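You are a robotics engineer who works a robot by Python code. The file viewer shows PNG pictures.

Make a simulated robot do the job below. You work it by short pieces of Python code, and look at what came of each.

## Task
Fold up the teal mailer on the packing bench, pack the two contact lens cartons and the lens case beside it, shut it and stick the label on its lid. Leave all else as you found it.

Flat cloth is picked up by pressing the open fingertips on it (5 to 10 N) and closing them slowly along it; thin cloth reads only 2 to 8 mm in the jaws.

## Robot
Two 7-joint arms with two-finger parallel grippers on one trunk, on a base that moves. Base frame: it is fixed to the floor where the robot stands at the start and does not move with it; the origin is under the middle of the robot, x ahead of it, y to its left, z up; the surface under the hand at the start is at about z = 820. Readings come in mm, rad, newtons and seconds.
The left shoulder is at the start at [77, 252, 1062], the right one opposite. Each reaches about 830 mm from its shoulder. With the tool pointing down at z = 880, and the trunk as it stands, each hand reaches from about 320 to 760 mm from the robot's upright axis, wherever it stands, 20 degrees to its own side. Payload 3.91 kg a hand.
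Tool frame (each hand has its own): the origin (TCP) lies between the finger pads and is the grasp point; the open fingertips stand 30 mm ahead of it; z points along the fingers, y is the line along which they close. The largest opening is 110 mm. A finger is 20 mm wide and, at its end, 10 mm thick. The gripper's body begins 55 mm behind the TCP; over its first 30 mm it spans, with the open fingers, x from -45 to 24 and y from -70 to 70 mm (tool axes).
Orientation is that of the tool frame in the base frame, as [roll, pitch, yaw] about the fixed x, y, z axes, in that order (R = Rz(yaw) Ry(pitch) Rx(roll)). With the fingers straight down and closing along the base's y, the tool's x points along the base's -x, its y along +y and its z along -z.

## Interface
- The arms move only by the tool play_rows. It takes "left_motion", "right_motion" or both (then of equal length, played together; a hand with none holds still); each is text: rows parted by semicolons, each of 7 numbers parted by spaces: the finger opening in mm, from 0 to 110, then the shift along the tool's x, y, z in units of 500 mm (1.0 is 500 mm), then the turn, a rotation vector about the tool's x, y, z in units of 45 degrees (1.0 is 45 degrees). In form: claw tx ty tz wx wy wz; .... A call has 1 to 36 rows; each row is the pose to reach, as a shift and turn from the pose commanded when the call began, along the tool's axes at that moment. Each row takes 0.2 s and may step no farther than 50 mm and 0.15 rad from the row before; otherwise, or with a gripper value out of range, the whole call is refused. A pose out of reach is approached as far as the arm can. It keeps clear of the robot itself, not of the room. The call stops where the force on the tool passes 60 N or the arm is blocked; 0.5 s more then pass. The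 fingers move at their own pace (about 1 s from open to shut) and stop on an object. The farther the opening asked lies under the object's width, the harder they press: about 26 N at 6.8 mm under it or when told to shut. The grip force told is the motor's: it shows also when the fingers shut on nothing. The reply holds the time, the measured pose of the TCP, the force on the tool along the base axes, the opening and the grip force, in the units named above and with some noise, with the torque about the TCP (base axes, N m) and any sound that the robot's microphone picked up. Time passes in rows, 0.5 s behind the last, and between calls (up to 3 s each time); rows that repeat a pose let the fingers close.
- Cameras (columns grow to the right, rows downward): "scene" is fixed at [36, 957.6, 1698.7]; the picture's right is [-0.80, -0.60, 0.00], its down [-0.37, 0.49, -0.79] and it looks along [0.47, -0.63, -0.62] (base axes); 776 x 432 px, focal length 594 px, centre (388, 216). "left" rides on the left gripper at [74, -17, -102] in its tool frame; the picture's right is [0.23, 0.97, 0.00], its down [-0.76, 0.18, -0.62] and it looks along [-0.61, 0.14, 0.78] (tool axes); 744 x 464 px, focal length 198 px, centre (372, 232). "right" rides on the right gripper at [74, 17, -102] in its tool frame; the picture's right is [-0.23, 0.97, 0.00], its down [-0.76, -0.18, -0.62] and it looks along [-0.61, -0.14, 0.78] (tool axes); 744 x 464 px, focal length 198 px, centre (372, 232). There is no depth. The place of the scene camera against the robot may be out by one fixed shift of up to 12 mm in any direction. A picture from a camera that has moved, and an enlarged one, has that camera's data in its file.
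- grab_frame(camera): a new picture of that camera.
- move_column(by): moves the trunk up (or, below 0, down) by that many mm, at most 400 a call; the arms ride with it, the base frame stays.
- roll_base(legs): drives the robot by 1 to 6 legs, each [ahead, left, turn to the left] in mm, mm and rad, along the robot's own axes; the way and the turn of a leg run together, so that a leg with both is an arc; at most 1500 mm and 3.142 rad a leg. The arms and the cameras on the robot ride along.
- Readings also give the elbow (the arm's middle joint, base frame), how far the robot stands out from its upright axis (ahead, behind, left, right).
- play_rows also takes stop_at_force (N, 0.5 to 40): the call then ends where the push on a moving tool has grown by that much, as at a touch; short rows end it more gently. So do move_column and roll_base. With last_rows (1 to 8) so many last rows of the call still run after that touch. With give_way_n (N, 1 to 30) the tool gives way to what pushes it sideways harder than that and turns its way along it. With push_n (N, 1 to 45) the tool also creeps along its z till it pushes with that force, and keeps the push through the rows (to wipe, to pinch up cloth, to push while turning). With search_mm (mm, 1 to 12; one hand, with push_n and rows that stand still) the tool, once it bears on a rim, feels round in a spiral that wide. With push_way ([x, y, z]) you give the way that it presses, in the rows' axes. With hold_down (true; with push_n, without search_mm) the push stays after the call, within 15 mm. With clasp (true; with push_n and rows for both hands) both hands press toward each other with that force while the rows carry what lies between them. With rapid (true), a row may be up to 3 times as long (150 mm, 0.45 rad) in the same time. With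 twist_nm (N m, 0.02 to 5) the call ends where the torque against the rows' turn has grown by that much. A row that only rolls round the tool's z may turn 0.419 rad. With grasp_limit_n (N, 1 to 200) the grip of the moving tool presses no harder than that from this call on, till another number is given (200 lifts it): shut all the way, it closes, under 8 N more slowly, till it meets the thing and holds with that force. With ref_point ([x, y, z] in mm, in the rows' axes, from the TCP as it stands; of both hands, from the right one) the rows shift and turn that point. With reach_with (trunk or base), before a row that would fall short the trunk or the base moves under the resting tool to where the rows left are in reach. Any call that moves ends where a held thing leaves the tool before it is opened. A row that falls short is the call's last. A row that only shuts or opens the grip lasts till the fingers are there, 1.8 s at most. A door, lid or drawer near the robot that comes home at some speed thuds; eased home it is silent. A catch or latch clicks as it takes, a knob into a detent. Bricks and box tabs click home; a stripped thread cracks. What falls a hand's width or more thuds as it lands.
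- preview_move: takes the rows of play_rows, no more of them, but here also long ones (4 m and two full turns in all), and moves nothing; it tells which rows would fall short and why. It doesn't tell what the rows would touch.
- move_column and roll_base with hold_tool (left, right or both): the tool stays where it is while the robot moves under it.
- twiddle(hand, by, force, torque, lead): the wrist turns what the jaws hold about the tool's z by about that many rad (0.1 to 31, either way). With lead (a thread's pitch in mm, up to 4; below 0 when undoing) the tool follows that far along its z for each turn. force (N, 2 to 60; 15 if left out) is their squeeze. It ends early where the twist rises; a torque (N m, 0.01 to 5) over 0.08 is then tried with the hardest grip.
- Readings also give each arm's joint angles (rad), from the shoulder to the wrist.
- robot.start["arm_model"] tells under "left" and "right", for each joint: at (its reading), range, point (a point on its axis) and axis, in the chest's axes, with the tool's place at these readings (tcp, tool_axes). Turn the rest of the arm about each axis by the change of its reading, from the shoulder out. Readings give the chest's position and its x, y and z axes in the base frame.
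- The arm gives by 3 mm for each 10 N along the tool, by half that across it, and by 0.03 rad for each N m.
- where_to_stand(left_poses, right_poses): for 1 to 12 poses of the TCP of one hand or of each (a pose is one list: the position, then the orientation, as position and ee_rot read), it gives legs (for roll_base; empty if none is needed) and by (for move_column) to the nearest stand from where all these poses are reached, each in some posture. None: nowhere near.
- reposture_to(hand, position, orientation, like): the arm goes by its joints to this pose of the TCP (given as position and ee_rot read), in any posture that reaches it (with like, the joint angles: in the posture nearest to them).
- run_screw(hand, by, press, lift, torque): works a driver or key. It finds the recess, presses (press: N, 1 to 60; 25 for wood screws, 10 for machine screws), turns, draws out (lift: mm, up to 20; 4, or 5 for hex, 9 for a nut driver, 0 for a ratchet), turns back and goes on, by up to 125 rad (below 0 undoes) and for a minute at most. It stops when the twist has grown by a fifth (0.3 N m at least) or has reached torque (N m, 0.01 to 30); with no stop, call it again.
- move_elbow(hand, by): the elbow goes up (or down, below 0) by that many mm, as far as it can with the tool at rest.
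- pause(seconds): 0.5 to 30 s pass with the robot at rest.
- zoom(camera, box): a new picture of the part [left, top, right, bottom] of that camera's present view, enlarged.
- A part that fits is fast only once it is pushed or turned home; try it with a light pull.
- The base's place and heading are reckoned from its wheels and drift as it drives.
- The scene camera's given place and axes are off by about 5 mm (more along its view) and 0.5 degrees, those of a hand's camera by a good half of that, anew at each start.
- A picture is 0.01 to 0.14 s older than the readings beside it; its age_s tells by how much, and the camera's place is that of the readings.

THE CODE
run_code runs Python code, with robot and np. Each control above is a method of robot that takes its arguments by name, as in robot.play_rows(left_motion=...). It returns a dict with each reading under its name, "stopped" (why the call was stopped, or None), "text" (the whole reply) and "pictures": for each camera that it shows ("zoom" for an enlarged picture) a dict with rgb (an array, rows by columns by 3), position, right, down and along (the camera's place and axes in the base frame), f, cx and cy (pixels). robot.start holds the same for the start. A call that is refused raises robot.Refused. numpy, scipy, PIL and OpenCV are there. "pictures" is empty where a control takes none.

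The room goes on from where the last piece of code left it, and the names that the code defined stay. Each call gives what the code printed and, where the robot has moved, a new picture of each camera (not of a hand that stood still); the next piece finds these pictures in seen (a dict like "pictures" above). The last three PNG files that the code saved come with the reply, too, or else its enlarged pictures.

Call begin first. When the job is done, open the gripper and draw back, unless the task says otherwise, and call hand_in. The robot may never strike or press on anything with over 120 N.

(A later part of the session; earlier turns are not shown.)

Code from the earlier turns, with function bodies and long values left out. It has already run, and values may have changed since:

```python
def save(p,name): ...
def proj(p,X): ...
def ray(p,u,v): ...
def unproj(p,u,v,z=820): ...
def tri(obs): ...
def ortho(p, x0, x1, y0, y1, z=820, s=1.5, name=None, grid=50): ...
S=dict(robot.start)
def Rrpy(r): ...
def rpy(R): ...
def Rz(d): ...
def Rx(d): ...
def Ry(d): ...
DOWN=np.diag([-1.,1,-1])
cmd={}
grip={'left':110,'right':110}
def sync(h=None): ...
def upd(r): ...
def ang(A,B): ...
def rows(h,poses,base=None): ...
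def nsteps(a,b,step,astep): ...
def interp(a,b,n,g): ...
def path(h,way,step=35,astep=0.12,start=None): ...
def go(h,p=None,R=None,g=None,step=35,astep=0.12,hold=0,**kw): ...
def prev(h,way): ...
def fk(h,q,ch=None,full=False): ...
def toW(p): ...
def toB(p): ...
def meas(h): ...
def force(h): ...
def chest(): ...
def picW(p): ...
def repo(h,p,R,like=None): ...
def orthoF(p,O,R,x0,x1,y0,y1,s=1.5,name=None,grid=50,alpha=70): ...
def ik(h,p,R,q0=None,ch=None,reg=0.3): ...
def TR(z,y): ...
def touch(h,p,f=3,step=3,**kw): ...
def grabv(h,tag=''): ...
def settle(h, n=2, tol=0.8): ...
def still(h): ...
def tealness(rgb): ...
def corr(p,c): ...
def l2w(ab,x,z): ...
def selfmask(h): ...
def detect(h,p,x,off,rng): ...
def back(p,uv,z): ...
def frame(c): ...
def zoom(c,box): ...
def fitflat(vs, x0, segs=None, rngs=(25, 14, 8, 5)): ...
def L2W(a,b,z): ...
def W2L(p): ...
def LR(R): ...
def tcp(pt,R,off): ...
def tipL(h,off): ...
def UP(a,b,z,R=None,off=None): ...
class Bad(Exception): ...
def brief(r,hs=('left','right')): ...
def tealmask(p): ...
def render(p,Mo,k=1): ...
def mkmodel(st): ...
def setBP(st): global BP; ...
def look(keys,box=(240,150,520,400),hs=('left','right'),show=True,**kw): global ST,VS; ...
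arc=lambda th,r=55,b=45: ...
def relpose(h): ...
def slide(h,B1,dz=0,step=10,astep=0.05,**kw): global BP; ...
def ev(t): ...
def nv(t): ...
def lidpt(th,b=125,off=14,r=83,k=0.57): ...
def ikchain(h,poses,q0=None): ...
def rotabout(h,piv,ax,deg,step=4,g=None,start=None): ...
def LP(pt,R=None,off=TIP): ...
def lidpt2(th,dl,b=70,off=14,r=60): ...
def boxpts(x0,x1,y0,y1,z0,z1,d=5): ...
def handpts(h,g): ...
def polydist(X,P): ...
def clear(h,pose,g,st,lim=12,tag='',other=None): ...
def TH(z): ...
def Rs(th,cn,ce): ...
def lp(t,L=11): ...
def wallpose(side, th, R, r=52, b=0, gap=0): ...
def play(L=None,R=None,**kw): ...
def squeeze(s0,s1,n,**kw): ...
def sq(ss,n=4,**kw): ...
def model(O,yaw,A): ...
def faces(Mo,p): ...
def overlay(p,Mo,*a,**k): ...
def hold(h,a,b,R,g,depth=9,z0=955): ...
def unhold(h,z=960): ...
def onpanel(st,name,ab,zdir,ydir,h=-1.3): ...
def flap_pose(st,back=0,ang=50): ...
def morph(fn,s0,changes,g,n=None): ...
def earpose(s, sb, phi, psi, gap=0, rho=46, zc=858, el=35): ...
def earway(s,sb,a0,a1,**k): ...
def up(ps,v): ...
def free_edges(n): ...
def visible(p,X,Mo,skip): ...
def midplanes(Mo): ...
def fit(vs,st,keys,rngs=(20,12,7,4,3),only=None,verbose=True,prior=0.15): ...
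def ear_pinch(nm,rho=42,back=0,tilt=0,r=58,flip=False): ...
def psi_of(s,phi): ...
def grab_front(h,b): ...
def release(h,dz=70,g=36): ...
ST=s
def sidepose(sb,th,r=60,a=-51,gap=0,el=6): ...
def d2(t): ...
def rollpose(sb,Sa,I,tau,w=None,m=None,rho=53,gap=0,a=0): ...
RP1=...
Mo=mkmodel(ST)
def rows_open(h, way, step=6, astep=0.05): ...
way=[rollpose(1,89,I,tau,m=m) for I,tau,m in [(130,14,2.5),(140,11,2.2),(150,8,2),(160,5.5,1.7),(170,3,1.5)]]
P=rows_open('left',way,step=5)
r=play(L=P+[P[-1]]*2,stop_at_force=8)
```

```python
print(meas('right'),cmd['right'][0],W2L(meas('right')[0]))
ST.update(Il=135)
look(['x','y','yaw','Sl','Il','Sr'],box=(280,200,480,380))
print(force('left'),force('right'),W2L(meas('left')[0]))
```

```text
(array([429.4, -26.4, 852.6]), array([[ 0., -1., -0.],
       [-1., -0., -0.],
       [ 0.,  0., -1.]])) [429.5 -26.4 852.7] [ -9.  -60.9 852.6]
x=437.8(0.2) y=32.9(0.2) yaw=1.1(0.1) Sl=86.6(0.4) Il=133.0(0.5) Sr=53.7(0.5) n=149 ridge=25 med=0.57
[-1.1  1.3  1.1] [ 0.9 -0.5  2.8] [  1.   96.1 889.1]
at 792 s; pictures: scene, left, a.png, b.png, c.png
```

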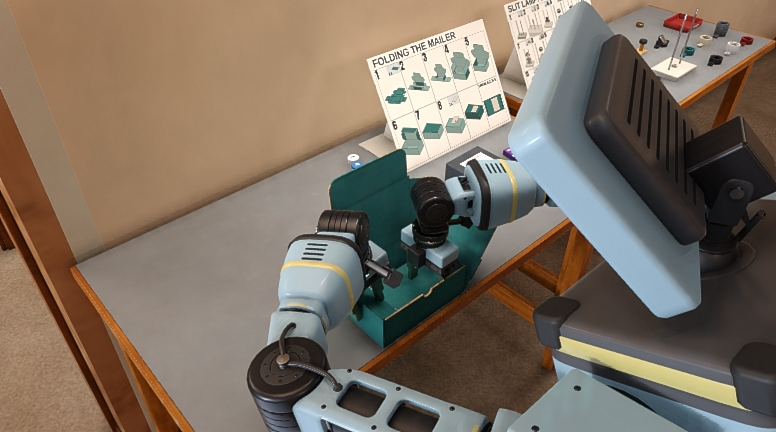

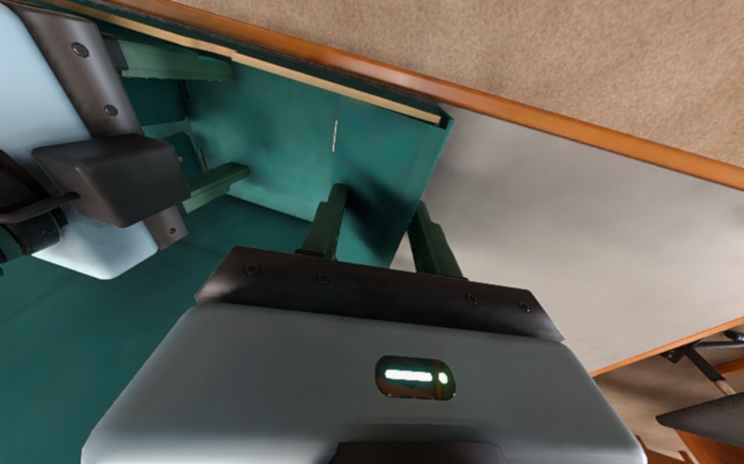

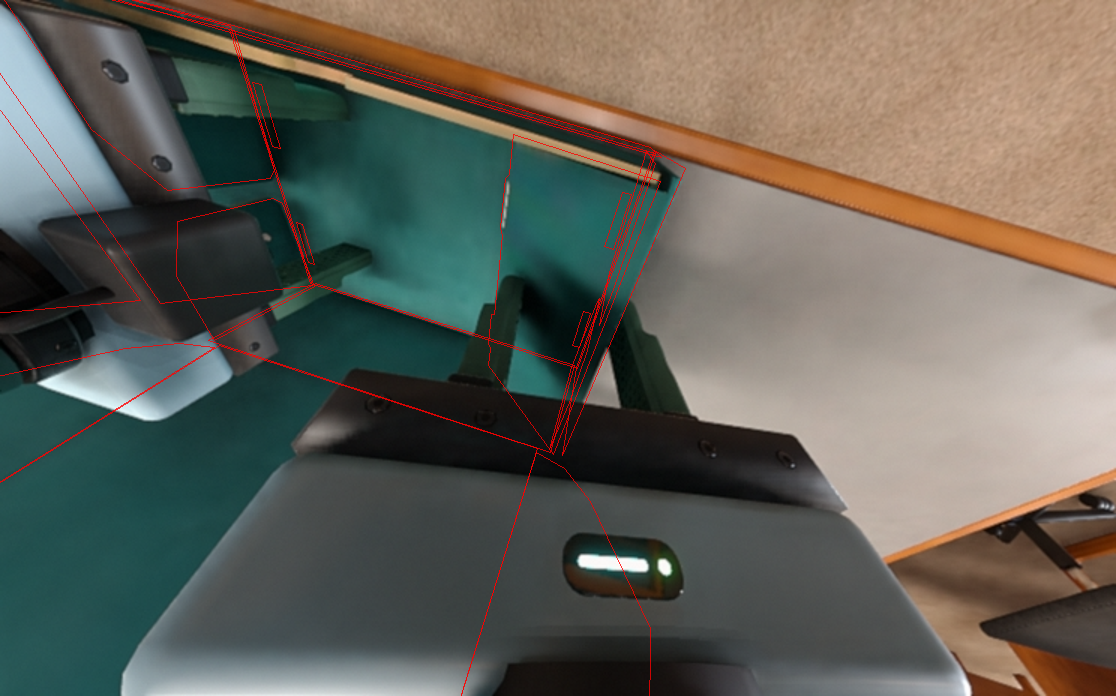

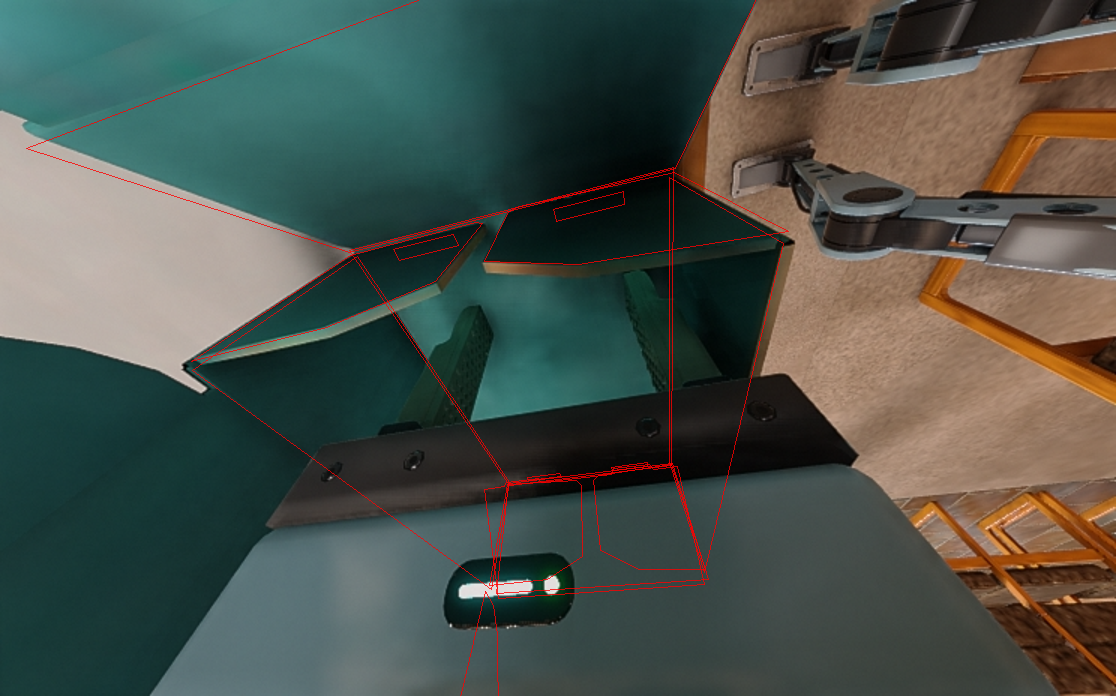

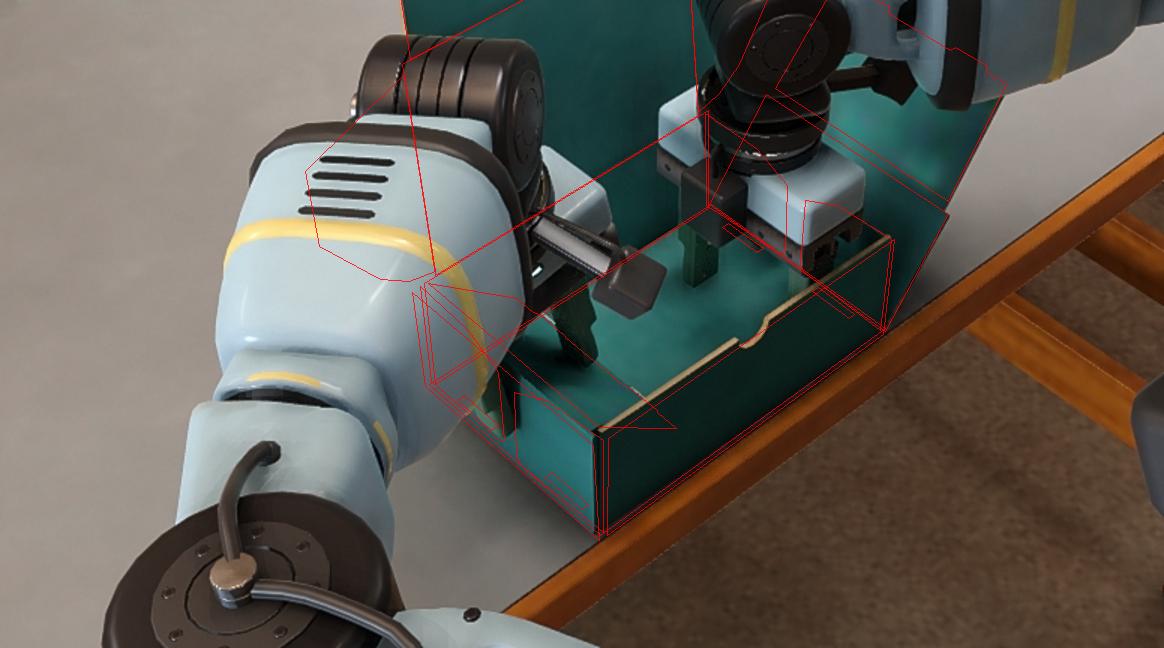

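```python
ST['y']=33.5; setBP(ST)
print(grip)
for I,tau,m in [(143,10,2.2),(150,8,2),(157,6,1.8),(164,4,1.6),(170,3,1.5)]:
    p,R,g=rollpose(1,89,I,tau,m=m)
    r=play(L=[(p,R,g)]*2,quiet=True)
    f=force('left')
    print(I,round(g,1),S['left_opening'],S['left_finger_force'],f,force('right'),[l for l in r['text'].split('\n') if 'sound' in l or 'click' in l or 'hear' in l])
    if np.linalg.norm(f)>10: break
ST.update(Sl=89,Il=I)
look([],box=(280,200,480,380))
```

```text
{'left': 19.45962367260022, 'right': 70}
143 42.7 43.4 0.5 [-0.6 -0.9  1.4] [0.2 0.1 2.3] []
150 37.1 35.5 0.7 [ 1.4 -0.3  2.9] [ 0.2 -0.8  3.1] []
157 31.1 29.7 0.4 [ 0.1 -1.   1.8] [-0.5 -0.3  2.4] []
164 24.9 25.4 0.7 [ 0.3 -1.1  2.8] [0.6 0.8 2.6] []
170 19.5 23.1 12.9 [-1.1 -3.3  4.3] [0.5 1.  1.4] []
at 796 s; pictures: scene, left, a.png, b.png, c.png
```

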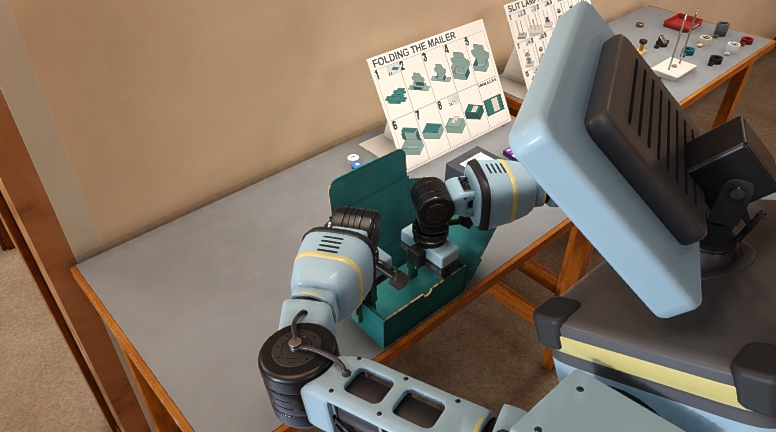

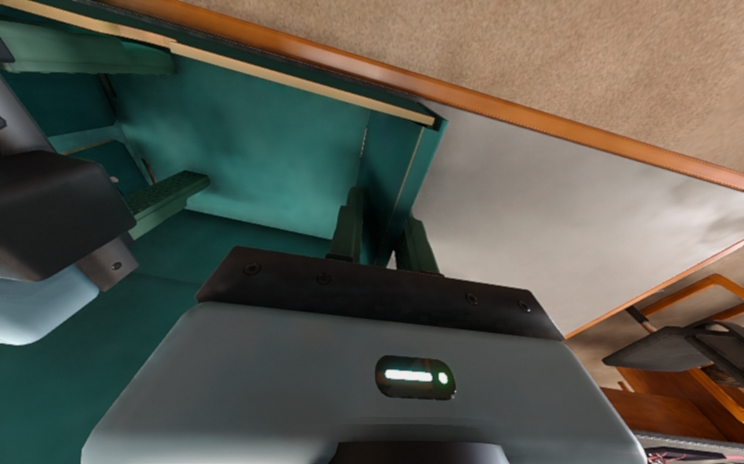

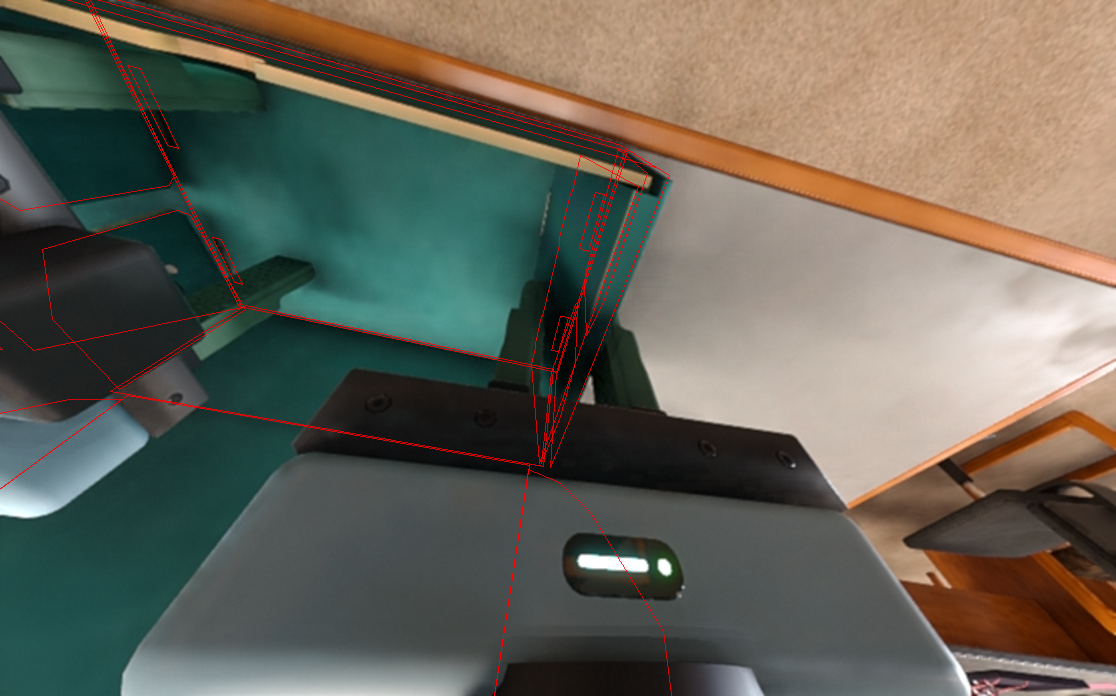

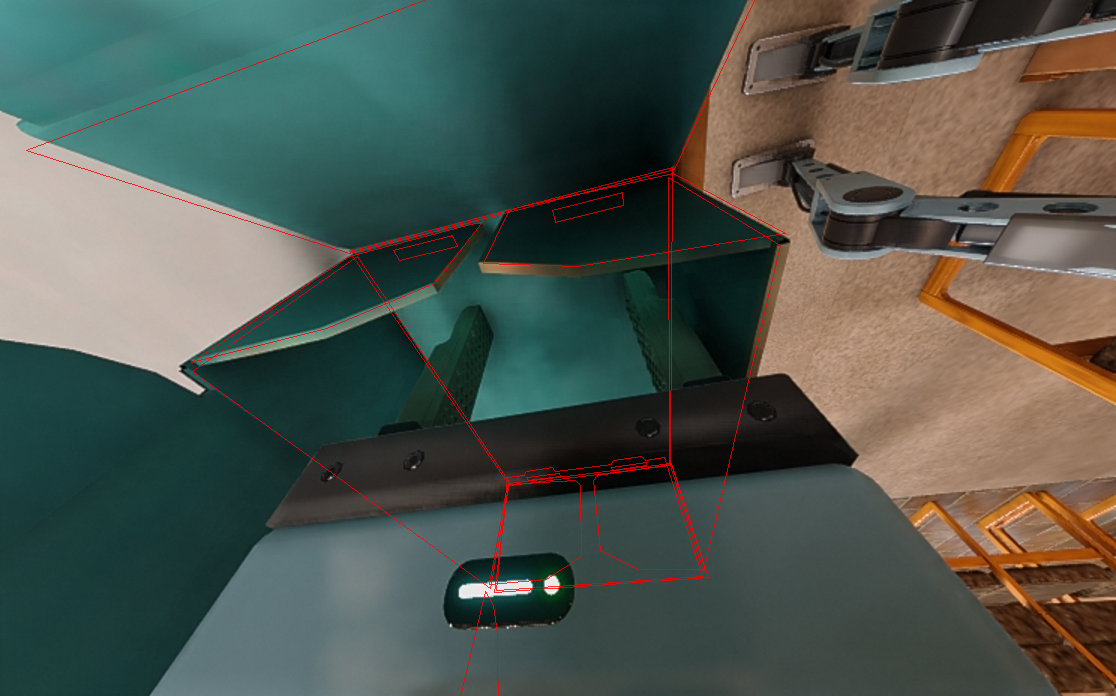

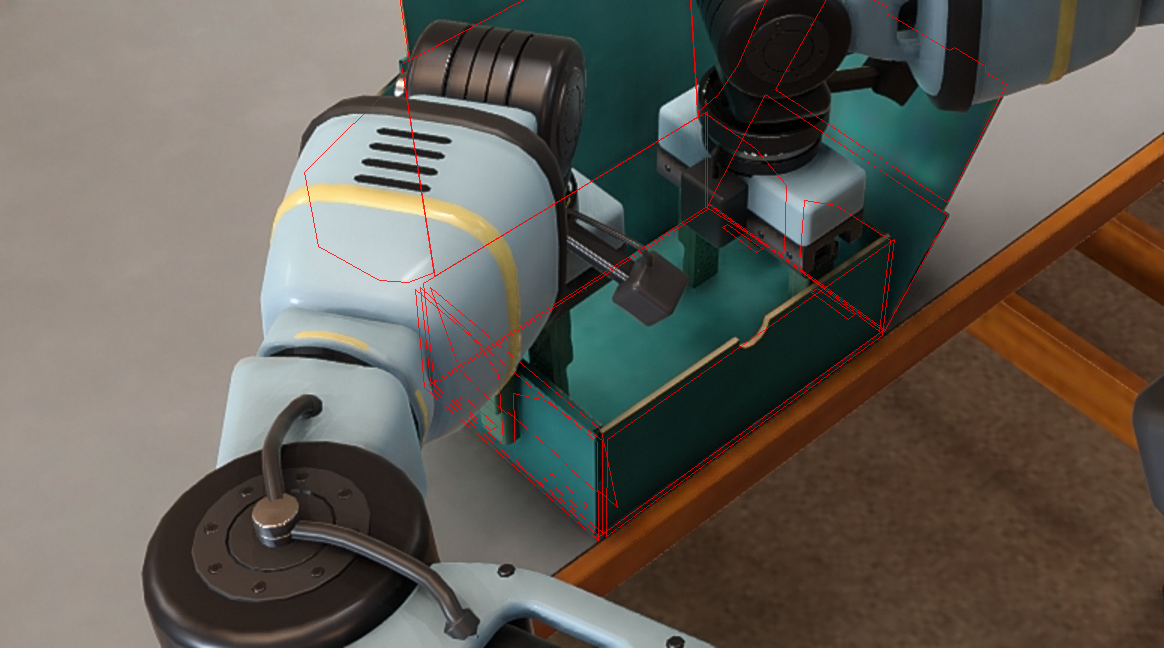

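```python
ST['Il']=160
look(['x','y','Sl','Il'],box=(280,200,480,380),show=False)
p=zoom('left',(300,90,480,270)); save(p,'a.png') if False else None
overlay(p,mkmodel(ST),'b.png',k=1.5)
from PIL import Image
Image.fromarray(np.clip(p['rgb'].astype(float)*1.8,0,255).astype('uint8')).resize((900,900)).save('a.png')
print(S['left_opening'],S['left_finger_force'],force('left'),W2L(meas('left')[0]))
```

```text
x=438.1(0.2) y=33.0(0.2) Sl=87.7(0.4) Il=161.7(0.4) n=162 ridge=21 med=0.77
23.1 12.7 [-1.1 -3.7  2.9] [ -0.5 102.2 878.3]
at 796 s; pictures: scene, b.png, a.png
```

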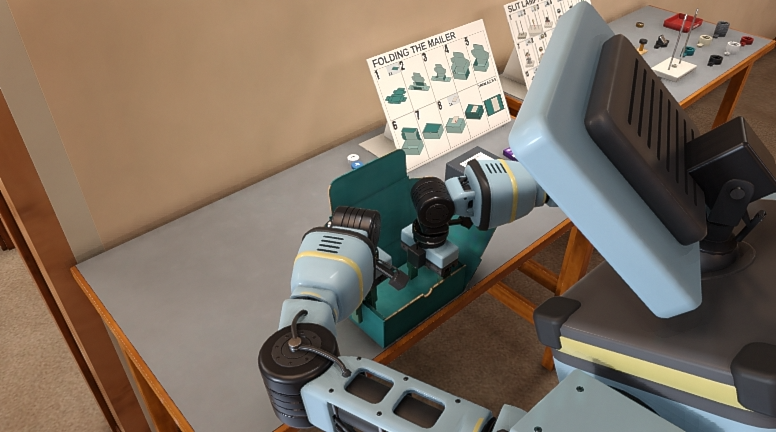

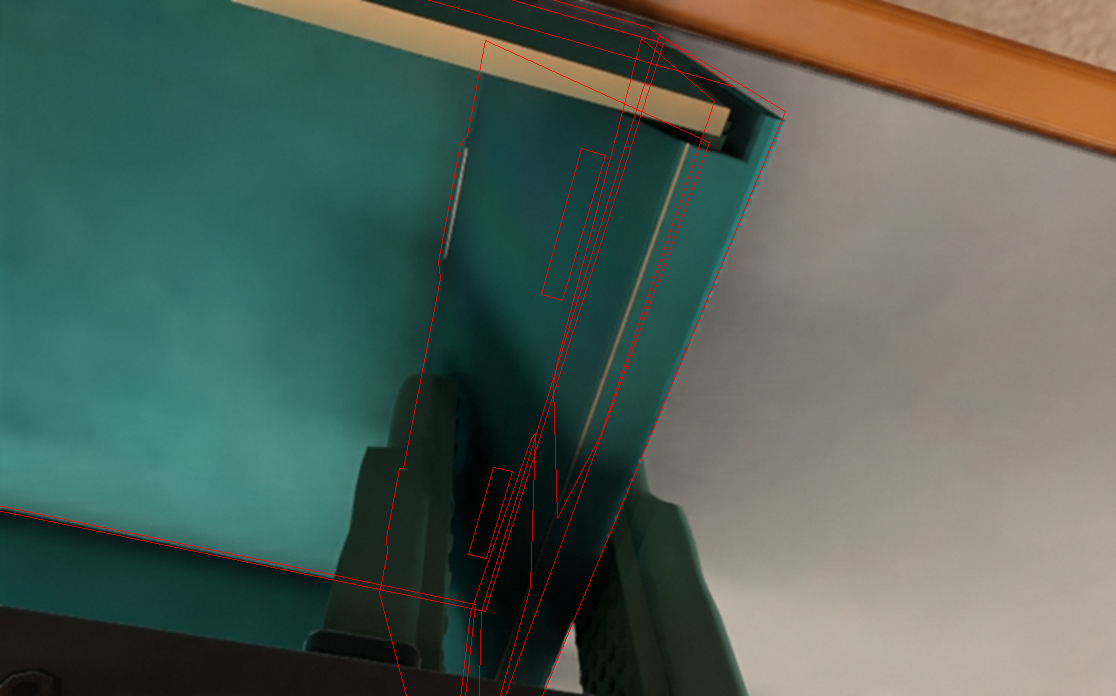

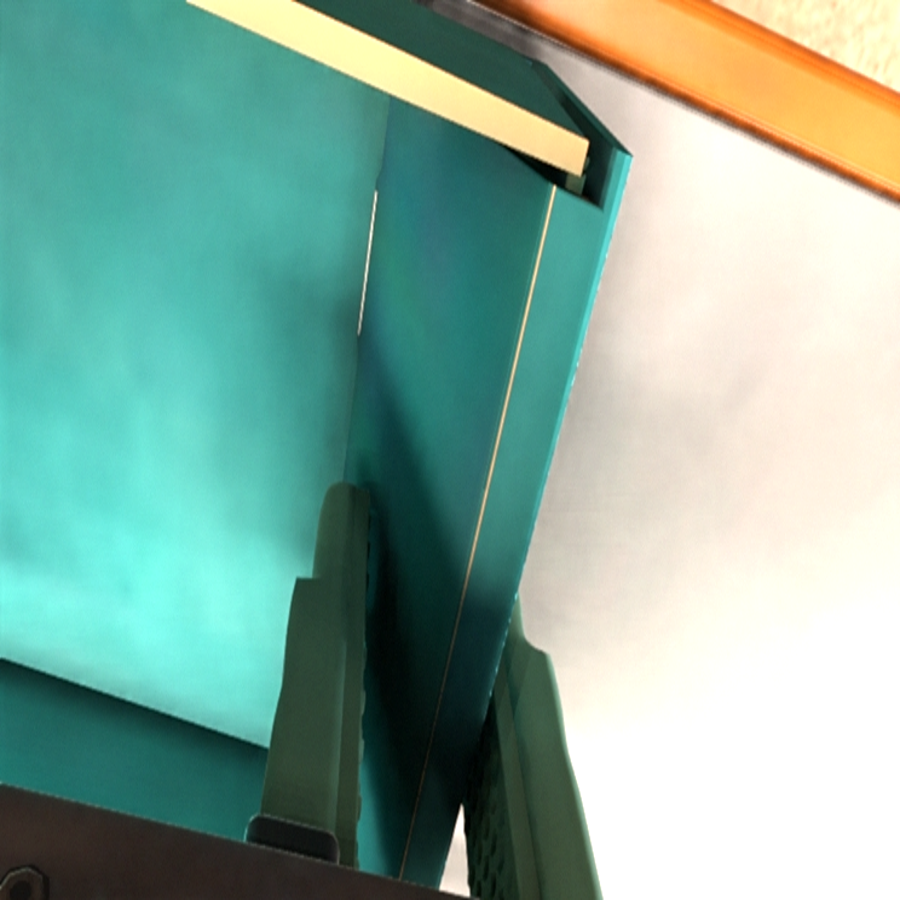

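```python
def snd(r): return [l for l in r['text'].split('\n') if not any(l.startswith(k) for k in ('time','left','right','trunk','robot x','stands','chest','stops so'))]
for I,tau,g in [(170,2,15.5),(174,1,11.5)]:
    p,R,_=rollpose(1,89,I,tau,m=1.2)
    r=play(L=[(p,R,g)]*3,quiet=True)
    f=force('left')
    print(I,round(g,1),S['left_opening'],S['left_finger_force'],f,force('right'),snd(r))
    if np.linalg.norm(f)>12: break
p=zoom('left',(300,90,480,270))
def bright(p,name,k=1.8,size=None):
    im=Image.fromarray(np.clip(p['rgb'].astype(float)*k,0,255).astype('uint8'))
    if size: im=im.resize(size)
    im.save(name)
bright(p,'a.png')
```

```text
170 15.5 22.8 25.0 [-0.6 -4.   3.8] [-0.6  1.2  1.7] []
174 11.5 22.7 24.5 [-1.5 -4.3  5. ] [-0.2  0.5  1.1] []
at 798 s; pictures: scene, a.png
```

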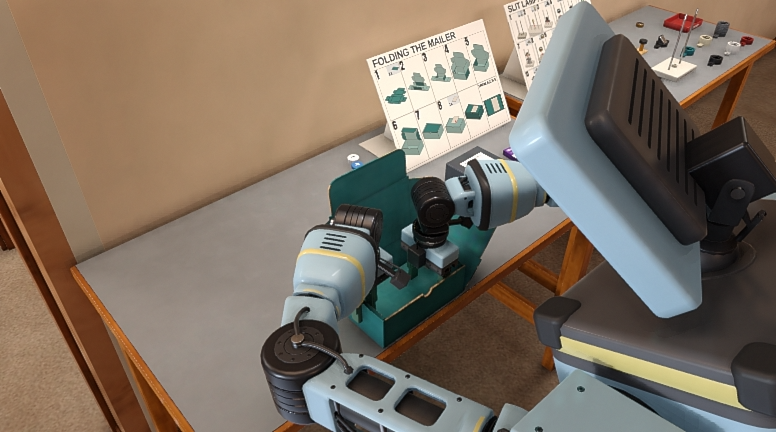

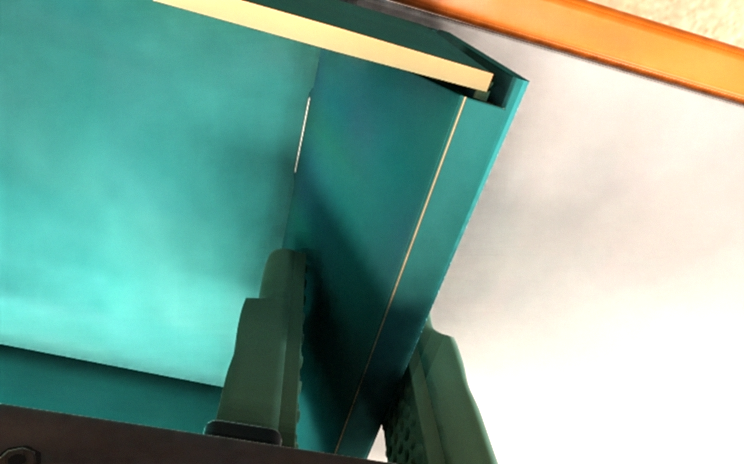

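```python
p1=zoom('left',(335,105,415,185)); bright(p1,'a.png',2.2)
p2=zoom('left',(400,95,470,145)); bright(p2,'b.png',2.0)
p3=zoom('scene',(340,280,420,350)); bright(p3,'c.png',1.8)
```

```text
at 798 s; pictures: a.png, b.png, c.png
```

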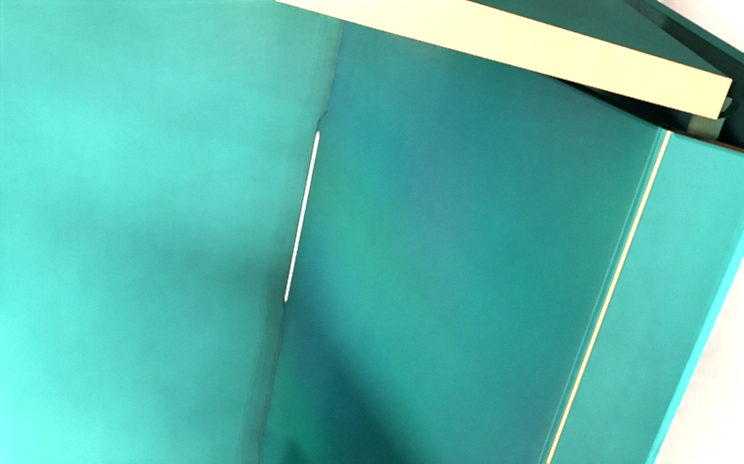

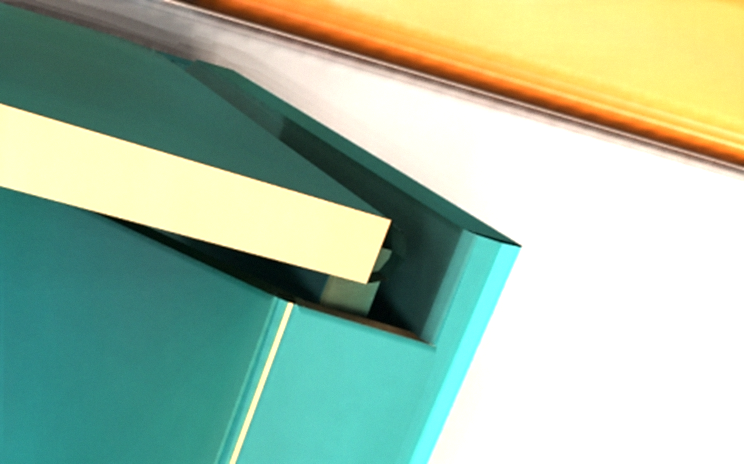

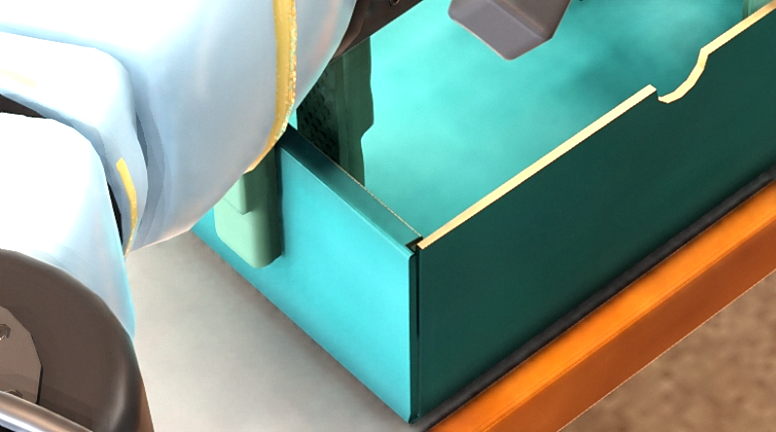

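```python
print(W2L(meas('left')[0]),W2L(cmd['left'][0]))
# ease the grip, unload the arm
sync('left')
go('left',g=27,hold=3,quiet=True)
print(S['left_opening'],S['left_finger_force'],force('left'))
sync('right')
go('right',L2W(-10,-60,875),step=6,quiet=True)
go('right',L2W(-15,-70,960),step=15,quiet=True)
go('right',L2W(-40,-150,1030),step=20,quiet=True)
ST['Il']=158
look(['x','y','yaw','Sl','Il'],box=(280,200,480,380))
print(S['left_opening'],S['left_finger_force'],force('left'),W2L(meas('left')[0]))
```

```text
[ -0.4 102.1 878.6] [ -0.  103.6 875.1]
27.8 0.9 [-0.7 -0.6  0.5]
x=439.2(0.1) y=36.2(0.2) yaw=0.7(0.1) Sl=341.5(6.7) Il=227.7(6.7) n=244 ridge=29 med=0.48
27.0 1.1 [ 0.1 -0.5  0.1] [ -3.4  97.6 879.6]
at 805 s; pictures: scene, right, left, a.png, b.png, c.png
```

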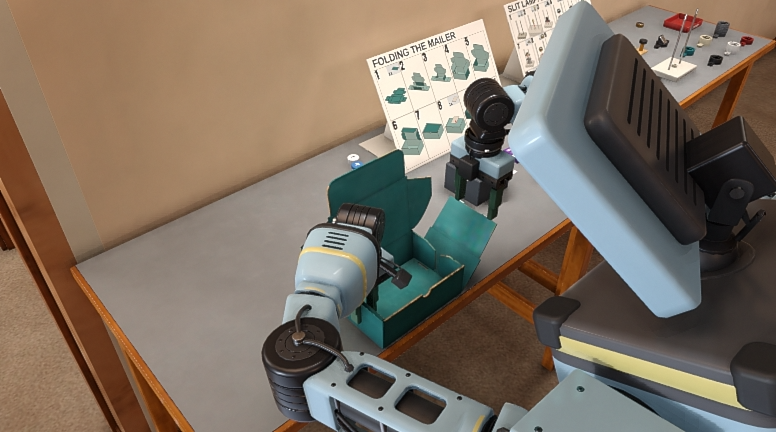

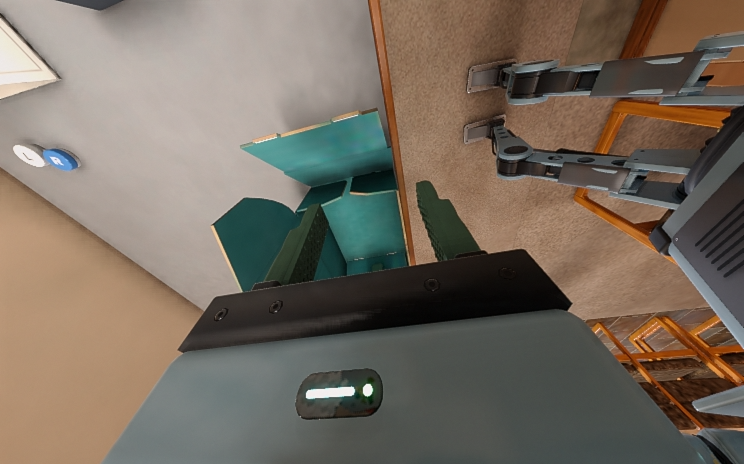

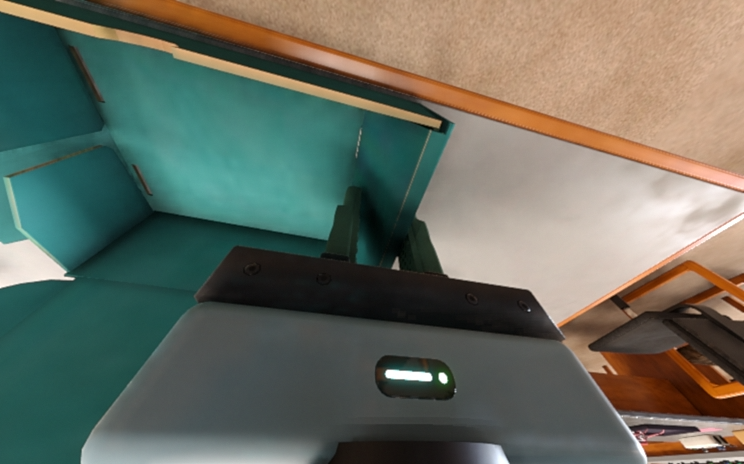

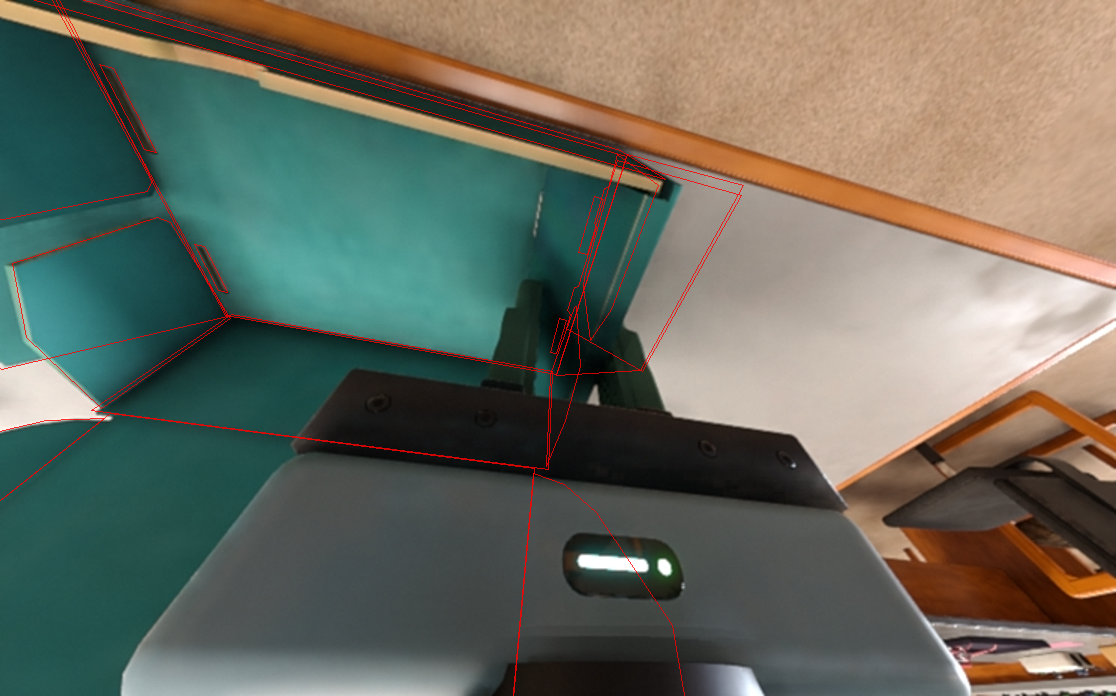

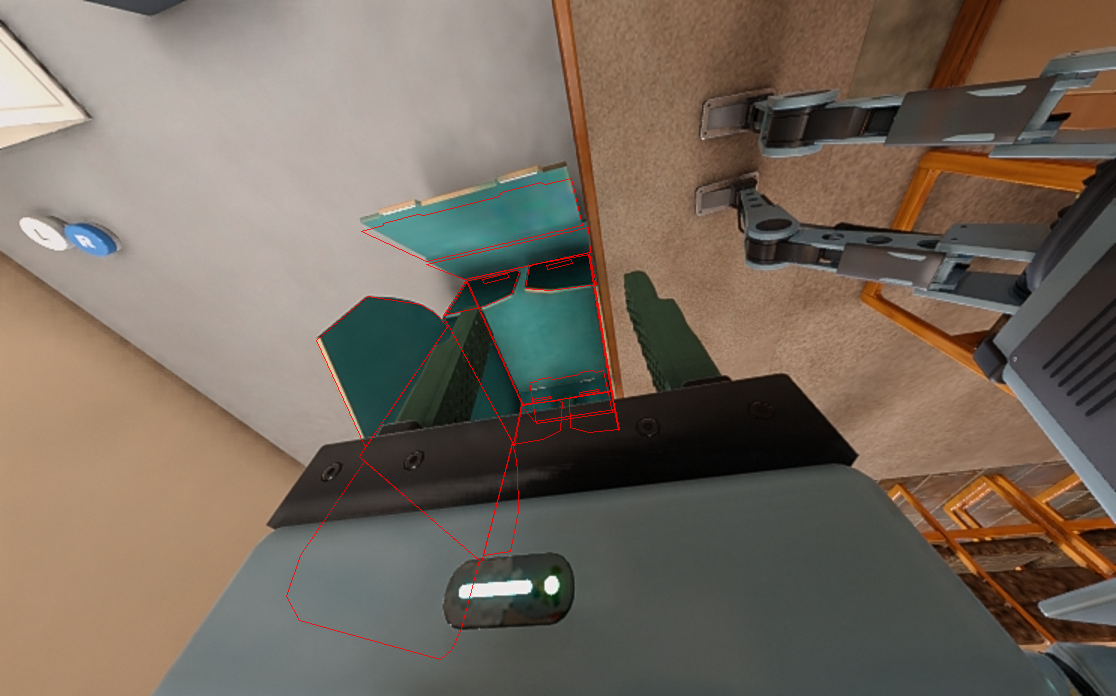

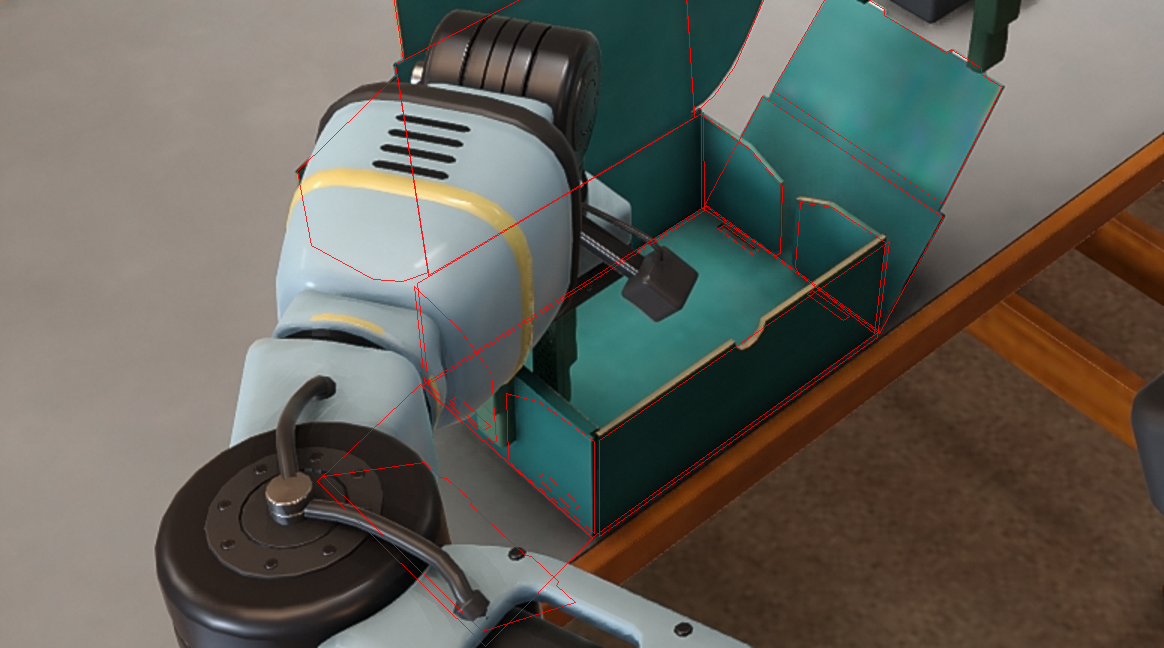

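```python
ST.update(Sl=88,Il=158); setBP(ST)
def pinchpose(sb,tau,w,s=47.7,E=(111,897.3),a=0):
    yo=d2(-tau); zt=d2(-90-tau); T=np.array(E)-yo*w/2+(s-30)*zt
    return L2W(a,sb*T[0],T[1]),LR(Rx(-sb*tau)@DOWN),float(w)
def step(h,pose,n=2,lim=12,**kw):
    r=play(**{h[0].upper():[pose]*n},quiet=True,**kw); f=force(h)
    print('g=%.1f open=%.1f gf=%.1f'%(pose[2],S[h+'_opening'],S[h+'_finger_force']),'F',f,'T',S[h+'_ft_torque'],np.round(W2L(meas(h)[0]),1),snd(r),r['stopped'] or '')
    return np.linalg.norm(f)<lim
a0=-2
for tau,w in [(-3,31),(-7,35),(-12,39.5)]:
    clear('left',pinchpose(1,tau,w,a=a0),w,ST,lim=6,tag=str(tau))
    if not step('left',pinchpose(1,tau,w,a=a0)): break
look([],box=(280,200,480,380),hs=('left',))
```

```text
-3 tip-FEl 6; tip-Sl 3; tip-Il 1; finger-FEl 6; finger-Sl 2; finger-Il 5
g=31.0 open=31.5 gf=0.9 F [-0.2 -0.5  0. ] T [-0.08, -0.04, -0.01] [ -1.7  97.4 877.3] [] 
-7 tip-Sl 4; tip-Il 0; finger-Sl 1; finger-Il 5
g=35.0 open=33.0 gf=3.6 F [ 0.3 -0.   2. ] T [-0.12, 0.01, 0.02] [ -2.2  97.3 875. ] [] 
-12 tip-Sl 6; tip-Il 0; finger-Sl 1; finger-Il 5
g=39.5 open=38.9 gf=1.0 F [0.1 0.4 0.4] T [-0.05, 0.04, 0.02] [ -2.9  96.4 875.8] []
at 808 s; pictures: scene, left, a.png, b.png
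```

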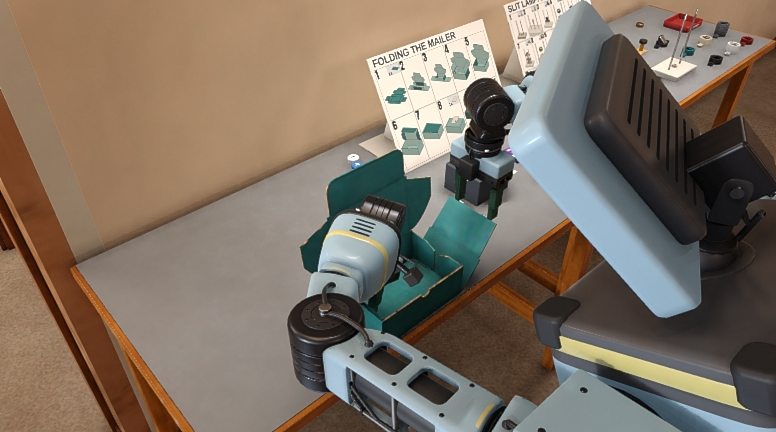

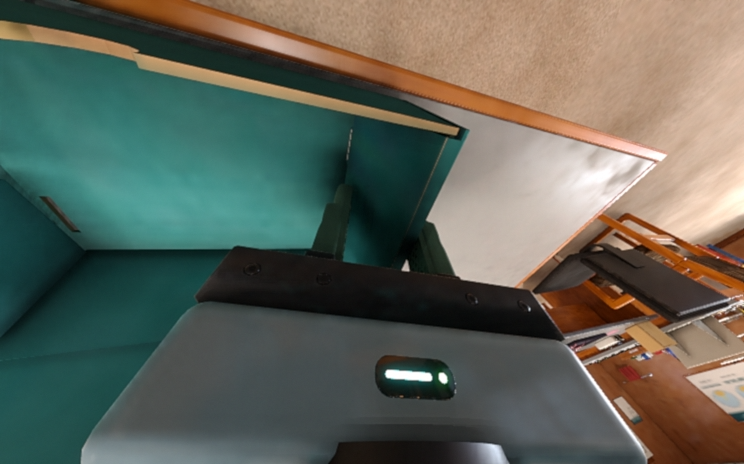

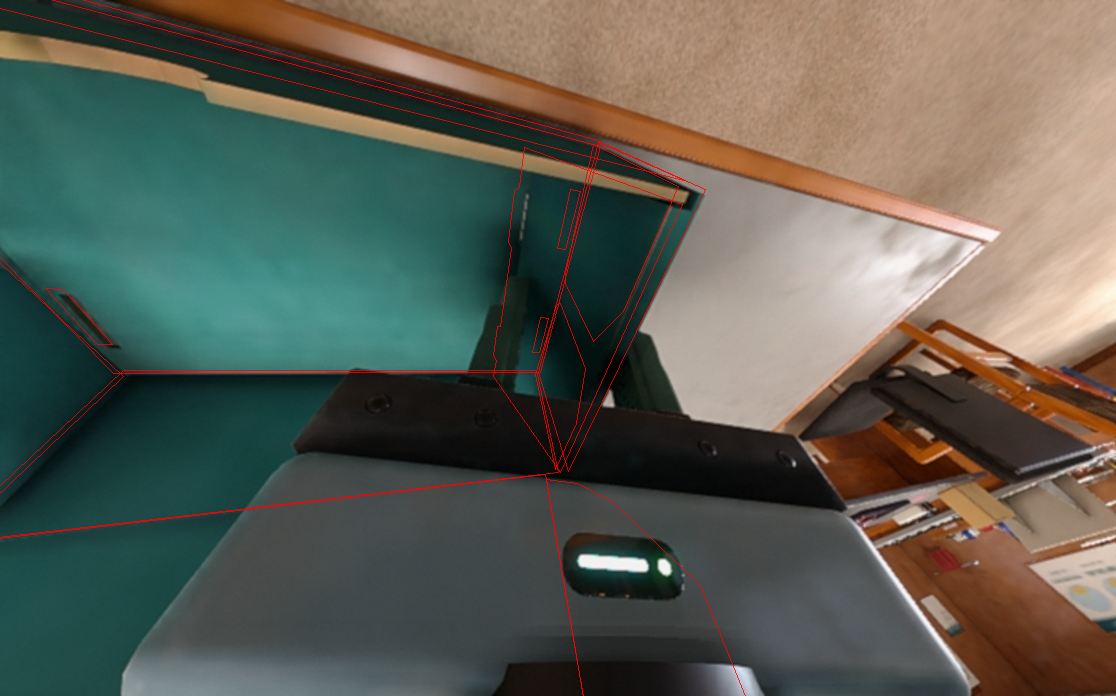

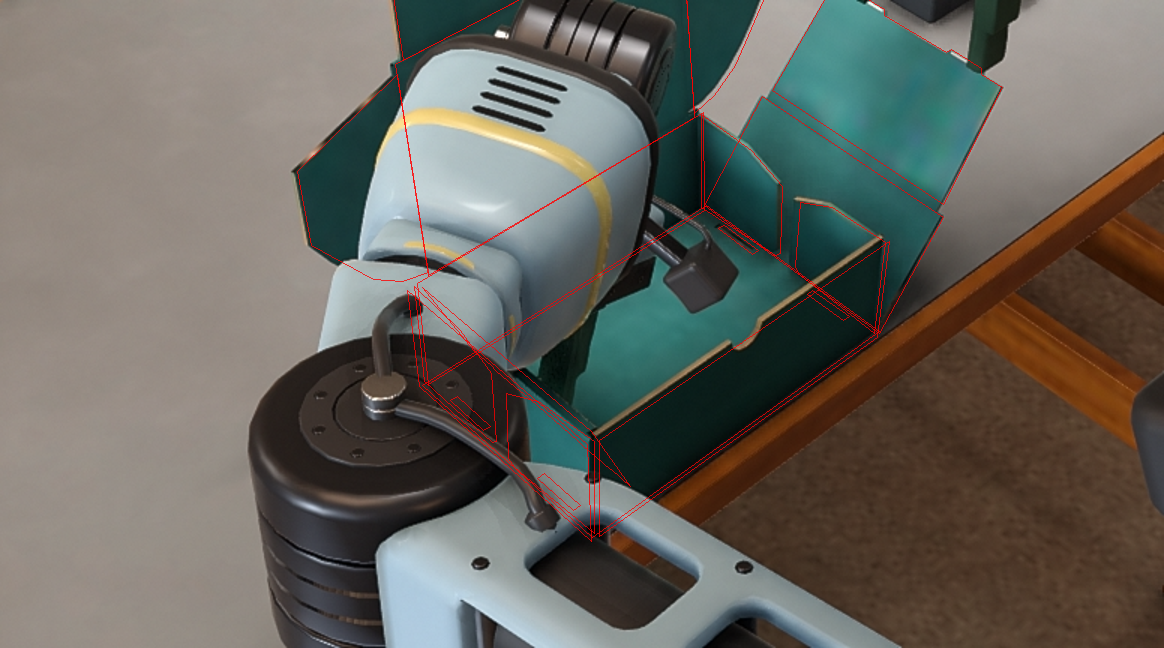

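```python
for tau,w in [(-11.5,35),(-10.5,31),(-9,27),(-7.5,23)]:
    if not step('left',pinchpose(1,tau,w,a=a0),n=3): break
    if S['left_finger_force']>20: break
p=zoom('left',(300,90,480,270)); bright(p,'a.png')
```

```text
t=810 stop=stopped in row 3 (left hand): the held thing left the tool; the commanded pose is now the measured one
  left p=[435.8 134.9 874.6] F=[-0.2  1.   0.2] open=35.0 gf=0.8 dp=[0. 0. 0.] da=0.0
Traceback (most recent call last):
  File "code96", line 2, in <module>
    if not step('left',pinchpose(1,tau,w,a=a0),n=3): break
           ~~~~^^^^^^^^^^^^^^^^^^^^^^^^^^^^^^^^^^^^
  File "code95", line 6, in step
    r=play(**{h[0].upper():[pose]*n},quiet=True,**kw); f=force(h)
  File "code45", line 5, in play
    r=_play1(L=L,R=R,**kw)
  File "code24", line 14, in play
    if not (r['stopped'] and 'as was asked' in r['stopped'] and 'out of reach' not in r['text']): raise Bad(r['stopped'] or 'short')
                                                                                                  ^^^^^^^^^^^^^^^^^^^^^^^^^^^^^^^^^^
Bad: stopped in row 3 (left hand): the held thing left the tool; the commanded pose is now the measured one
at 810 s; pictures: scene, left
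```

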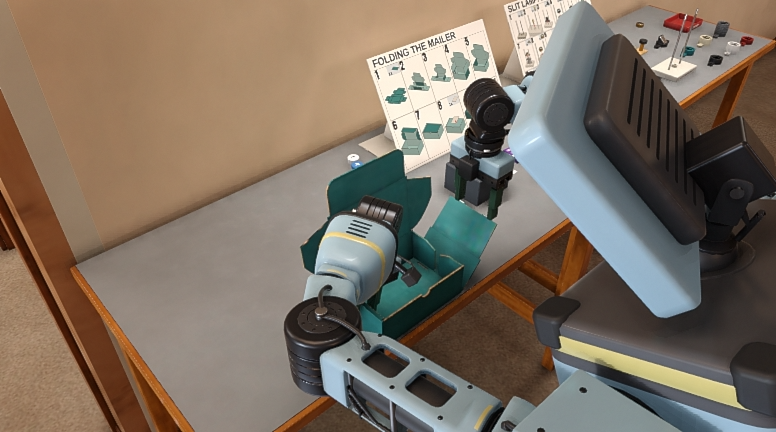

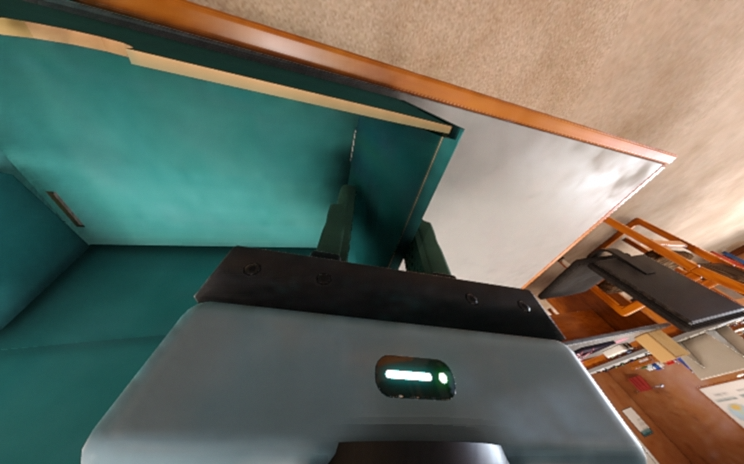

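```python
def step(h,pose,n=2,lim=12,**kw):
    msg=''
    try:
        r=play(**{h[0].upper():[pose]*n},quiet=True,**kw); msg=str(snd(r))
    except Bad as e:
        if 'held thing' not in str(e): raise
        msg='(held left) '+str(snd(S) if 'text' in S else '')
    f=force(h)
    print('g=%.1f open=%.1f gf=%.1f'%(pose[2],S[h+'_opening'],S[h+'_finger_force']),'F',f,'T',S[h+'_ft_torque'],np.round(W2L(meas(h)[0]),1),msg)
    return np.linalg.norm(f)<lim
for tau,w in [(-10.5,31),(-9,27),(-7.5,23)]:
    if not step('left',pinchpose(1,tau,w,a=a0),n=3): break
    if S['left_finger_force']>20: break
p=zoom('left',(300,90,480,270)); bright(p,'a.png')
```

```text
g=31.0 open=31.5 gf=4.3 F [-0.4  1.1  0.7] T [-0.16, 0.05, -0.03] [ -2.1  99.6 878.5] []
t=812 stop=stopped in row 3 (left hand): the held thing left the tool; the commanded pose is now the measured one
  left p=[435.3 137.4 880.9] F=[ 0.1 -0.1 -0.1] open=27.5 gf=1.1 dp=[0. 0. 0.] da=0.0
g=27.0 open=27.5 gf=1.1 F [ 0.1 -0.1 -0.1] T [-0.05, 0.05, 0.01] [ -2.8 101.2 880.9] (held left) ['stopped in row 3 (left hand): the held thing left the tool; the commanded pose is now the measured one']
g=23.0 open=24.5 gf=8.3 F [ 0.1 -0.7  0.6] T [-0.32, 0.1, 0.04] [ -0.3  99.9 878.3] []
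at 813 s; pictures: scene, left, a.png
```

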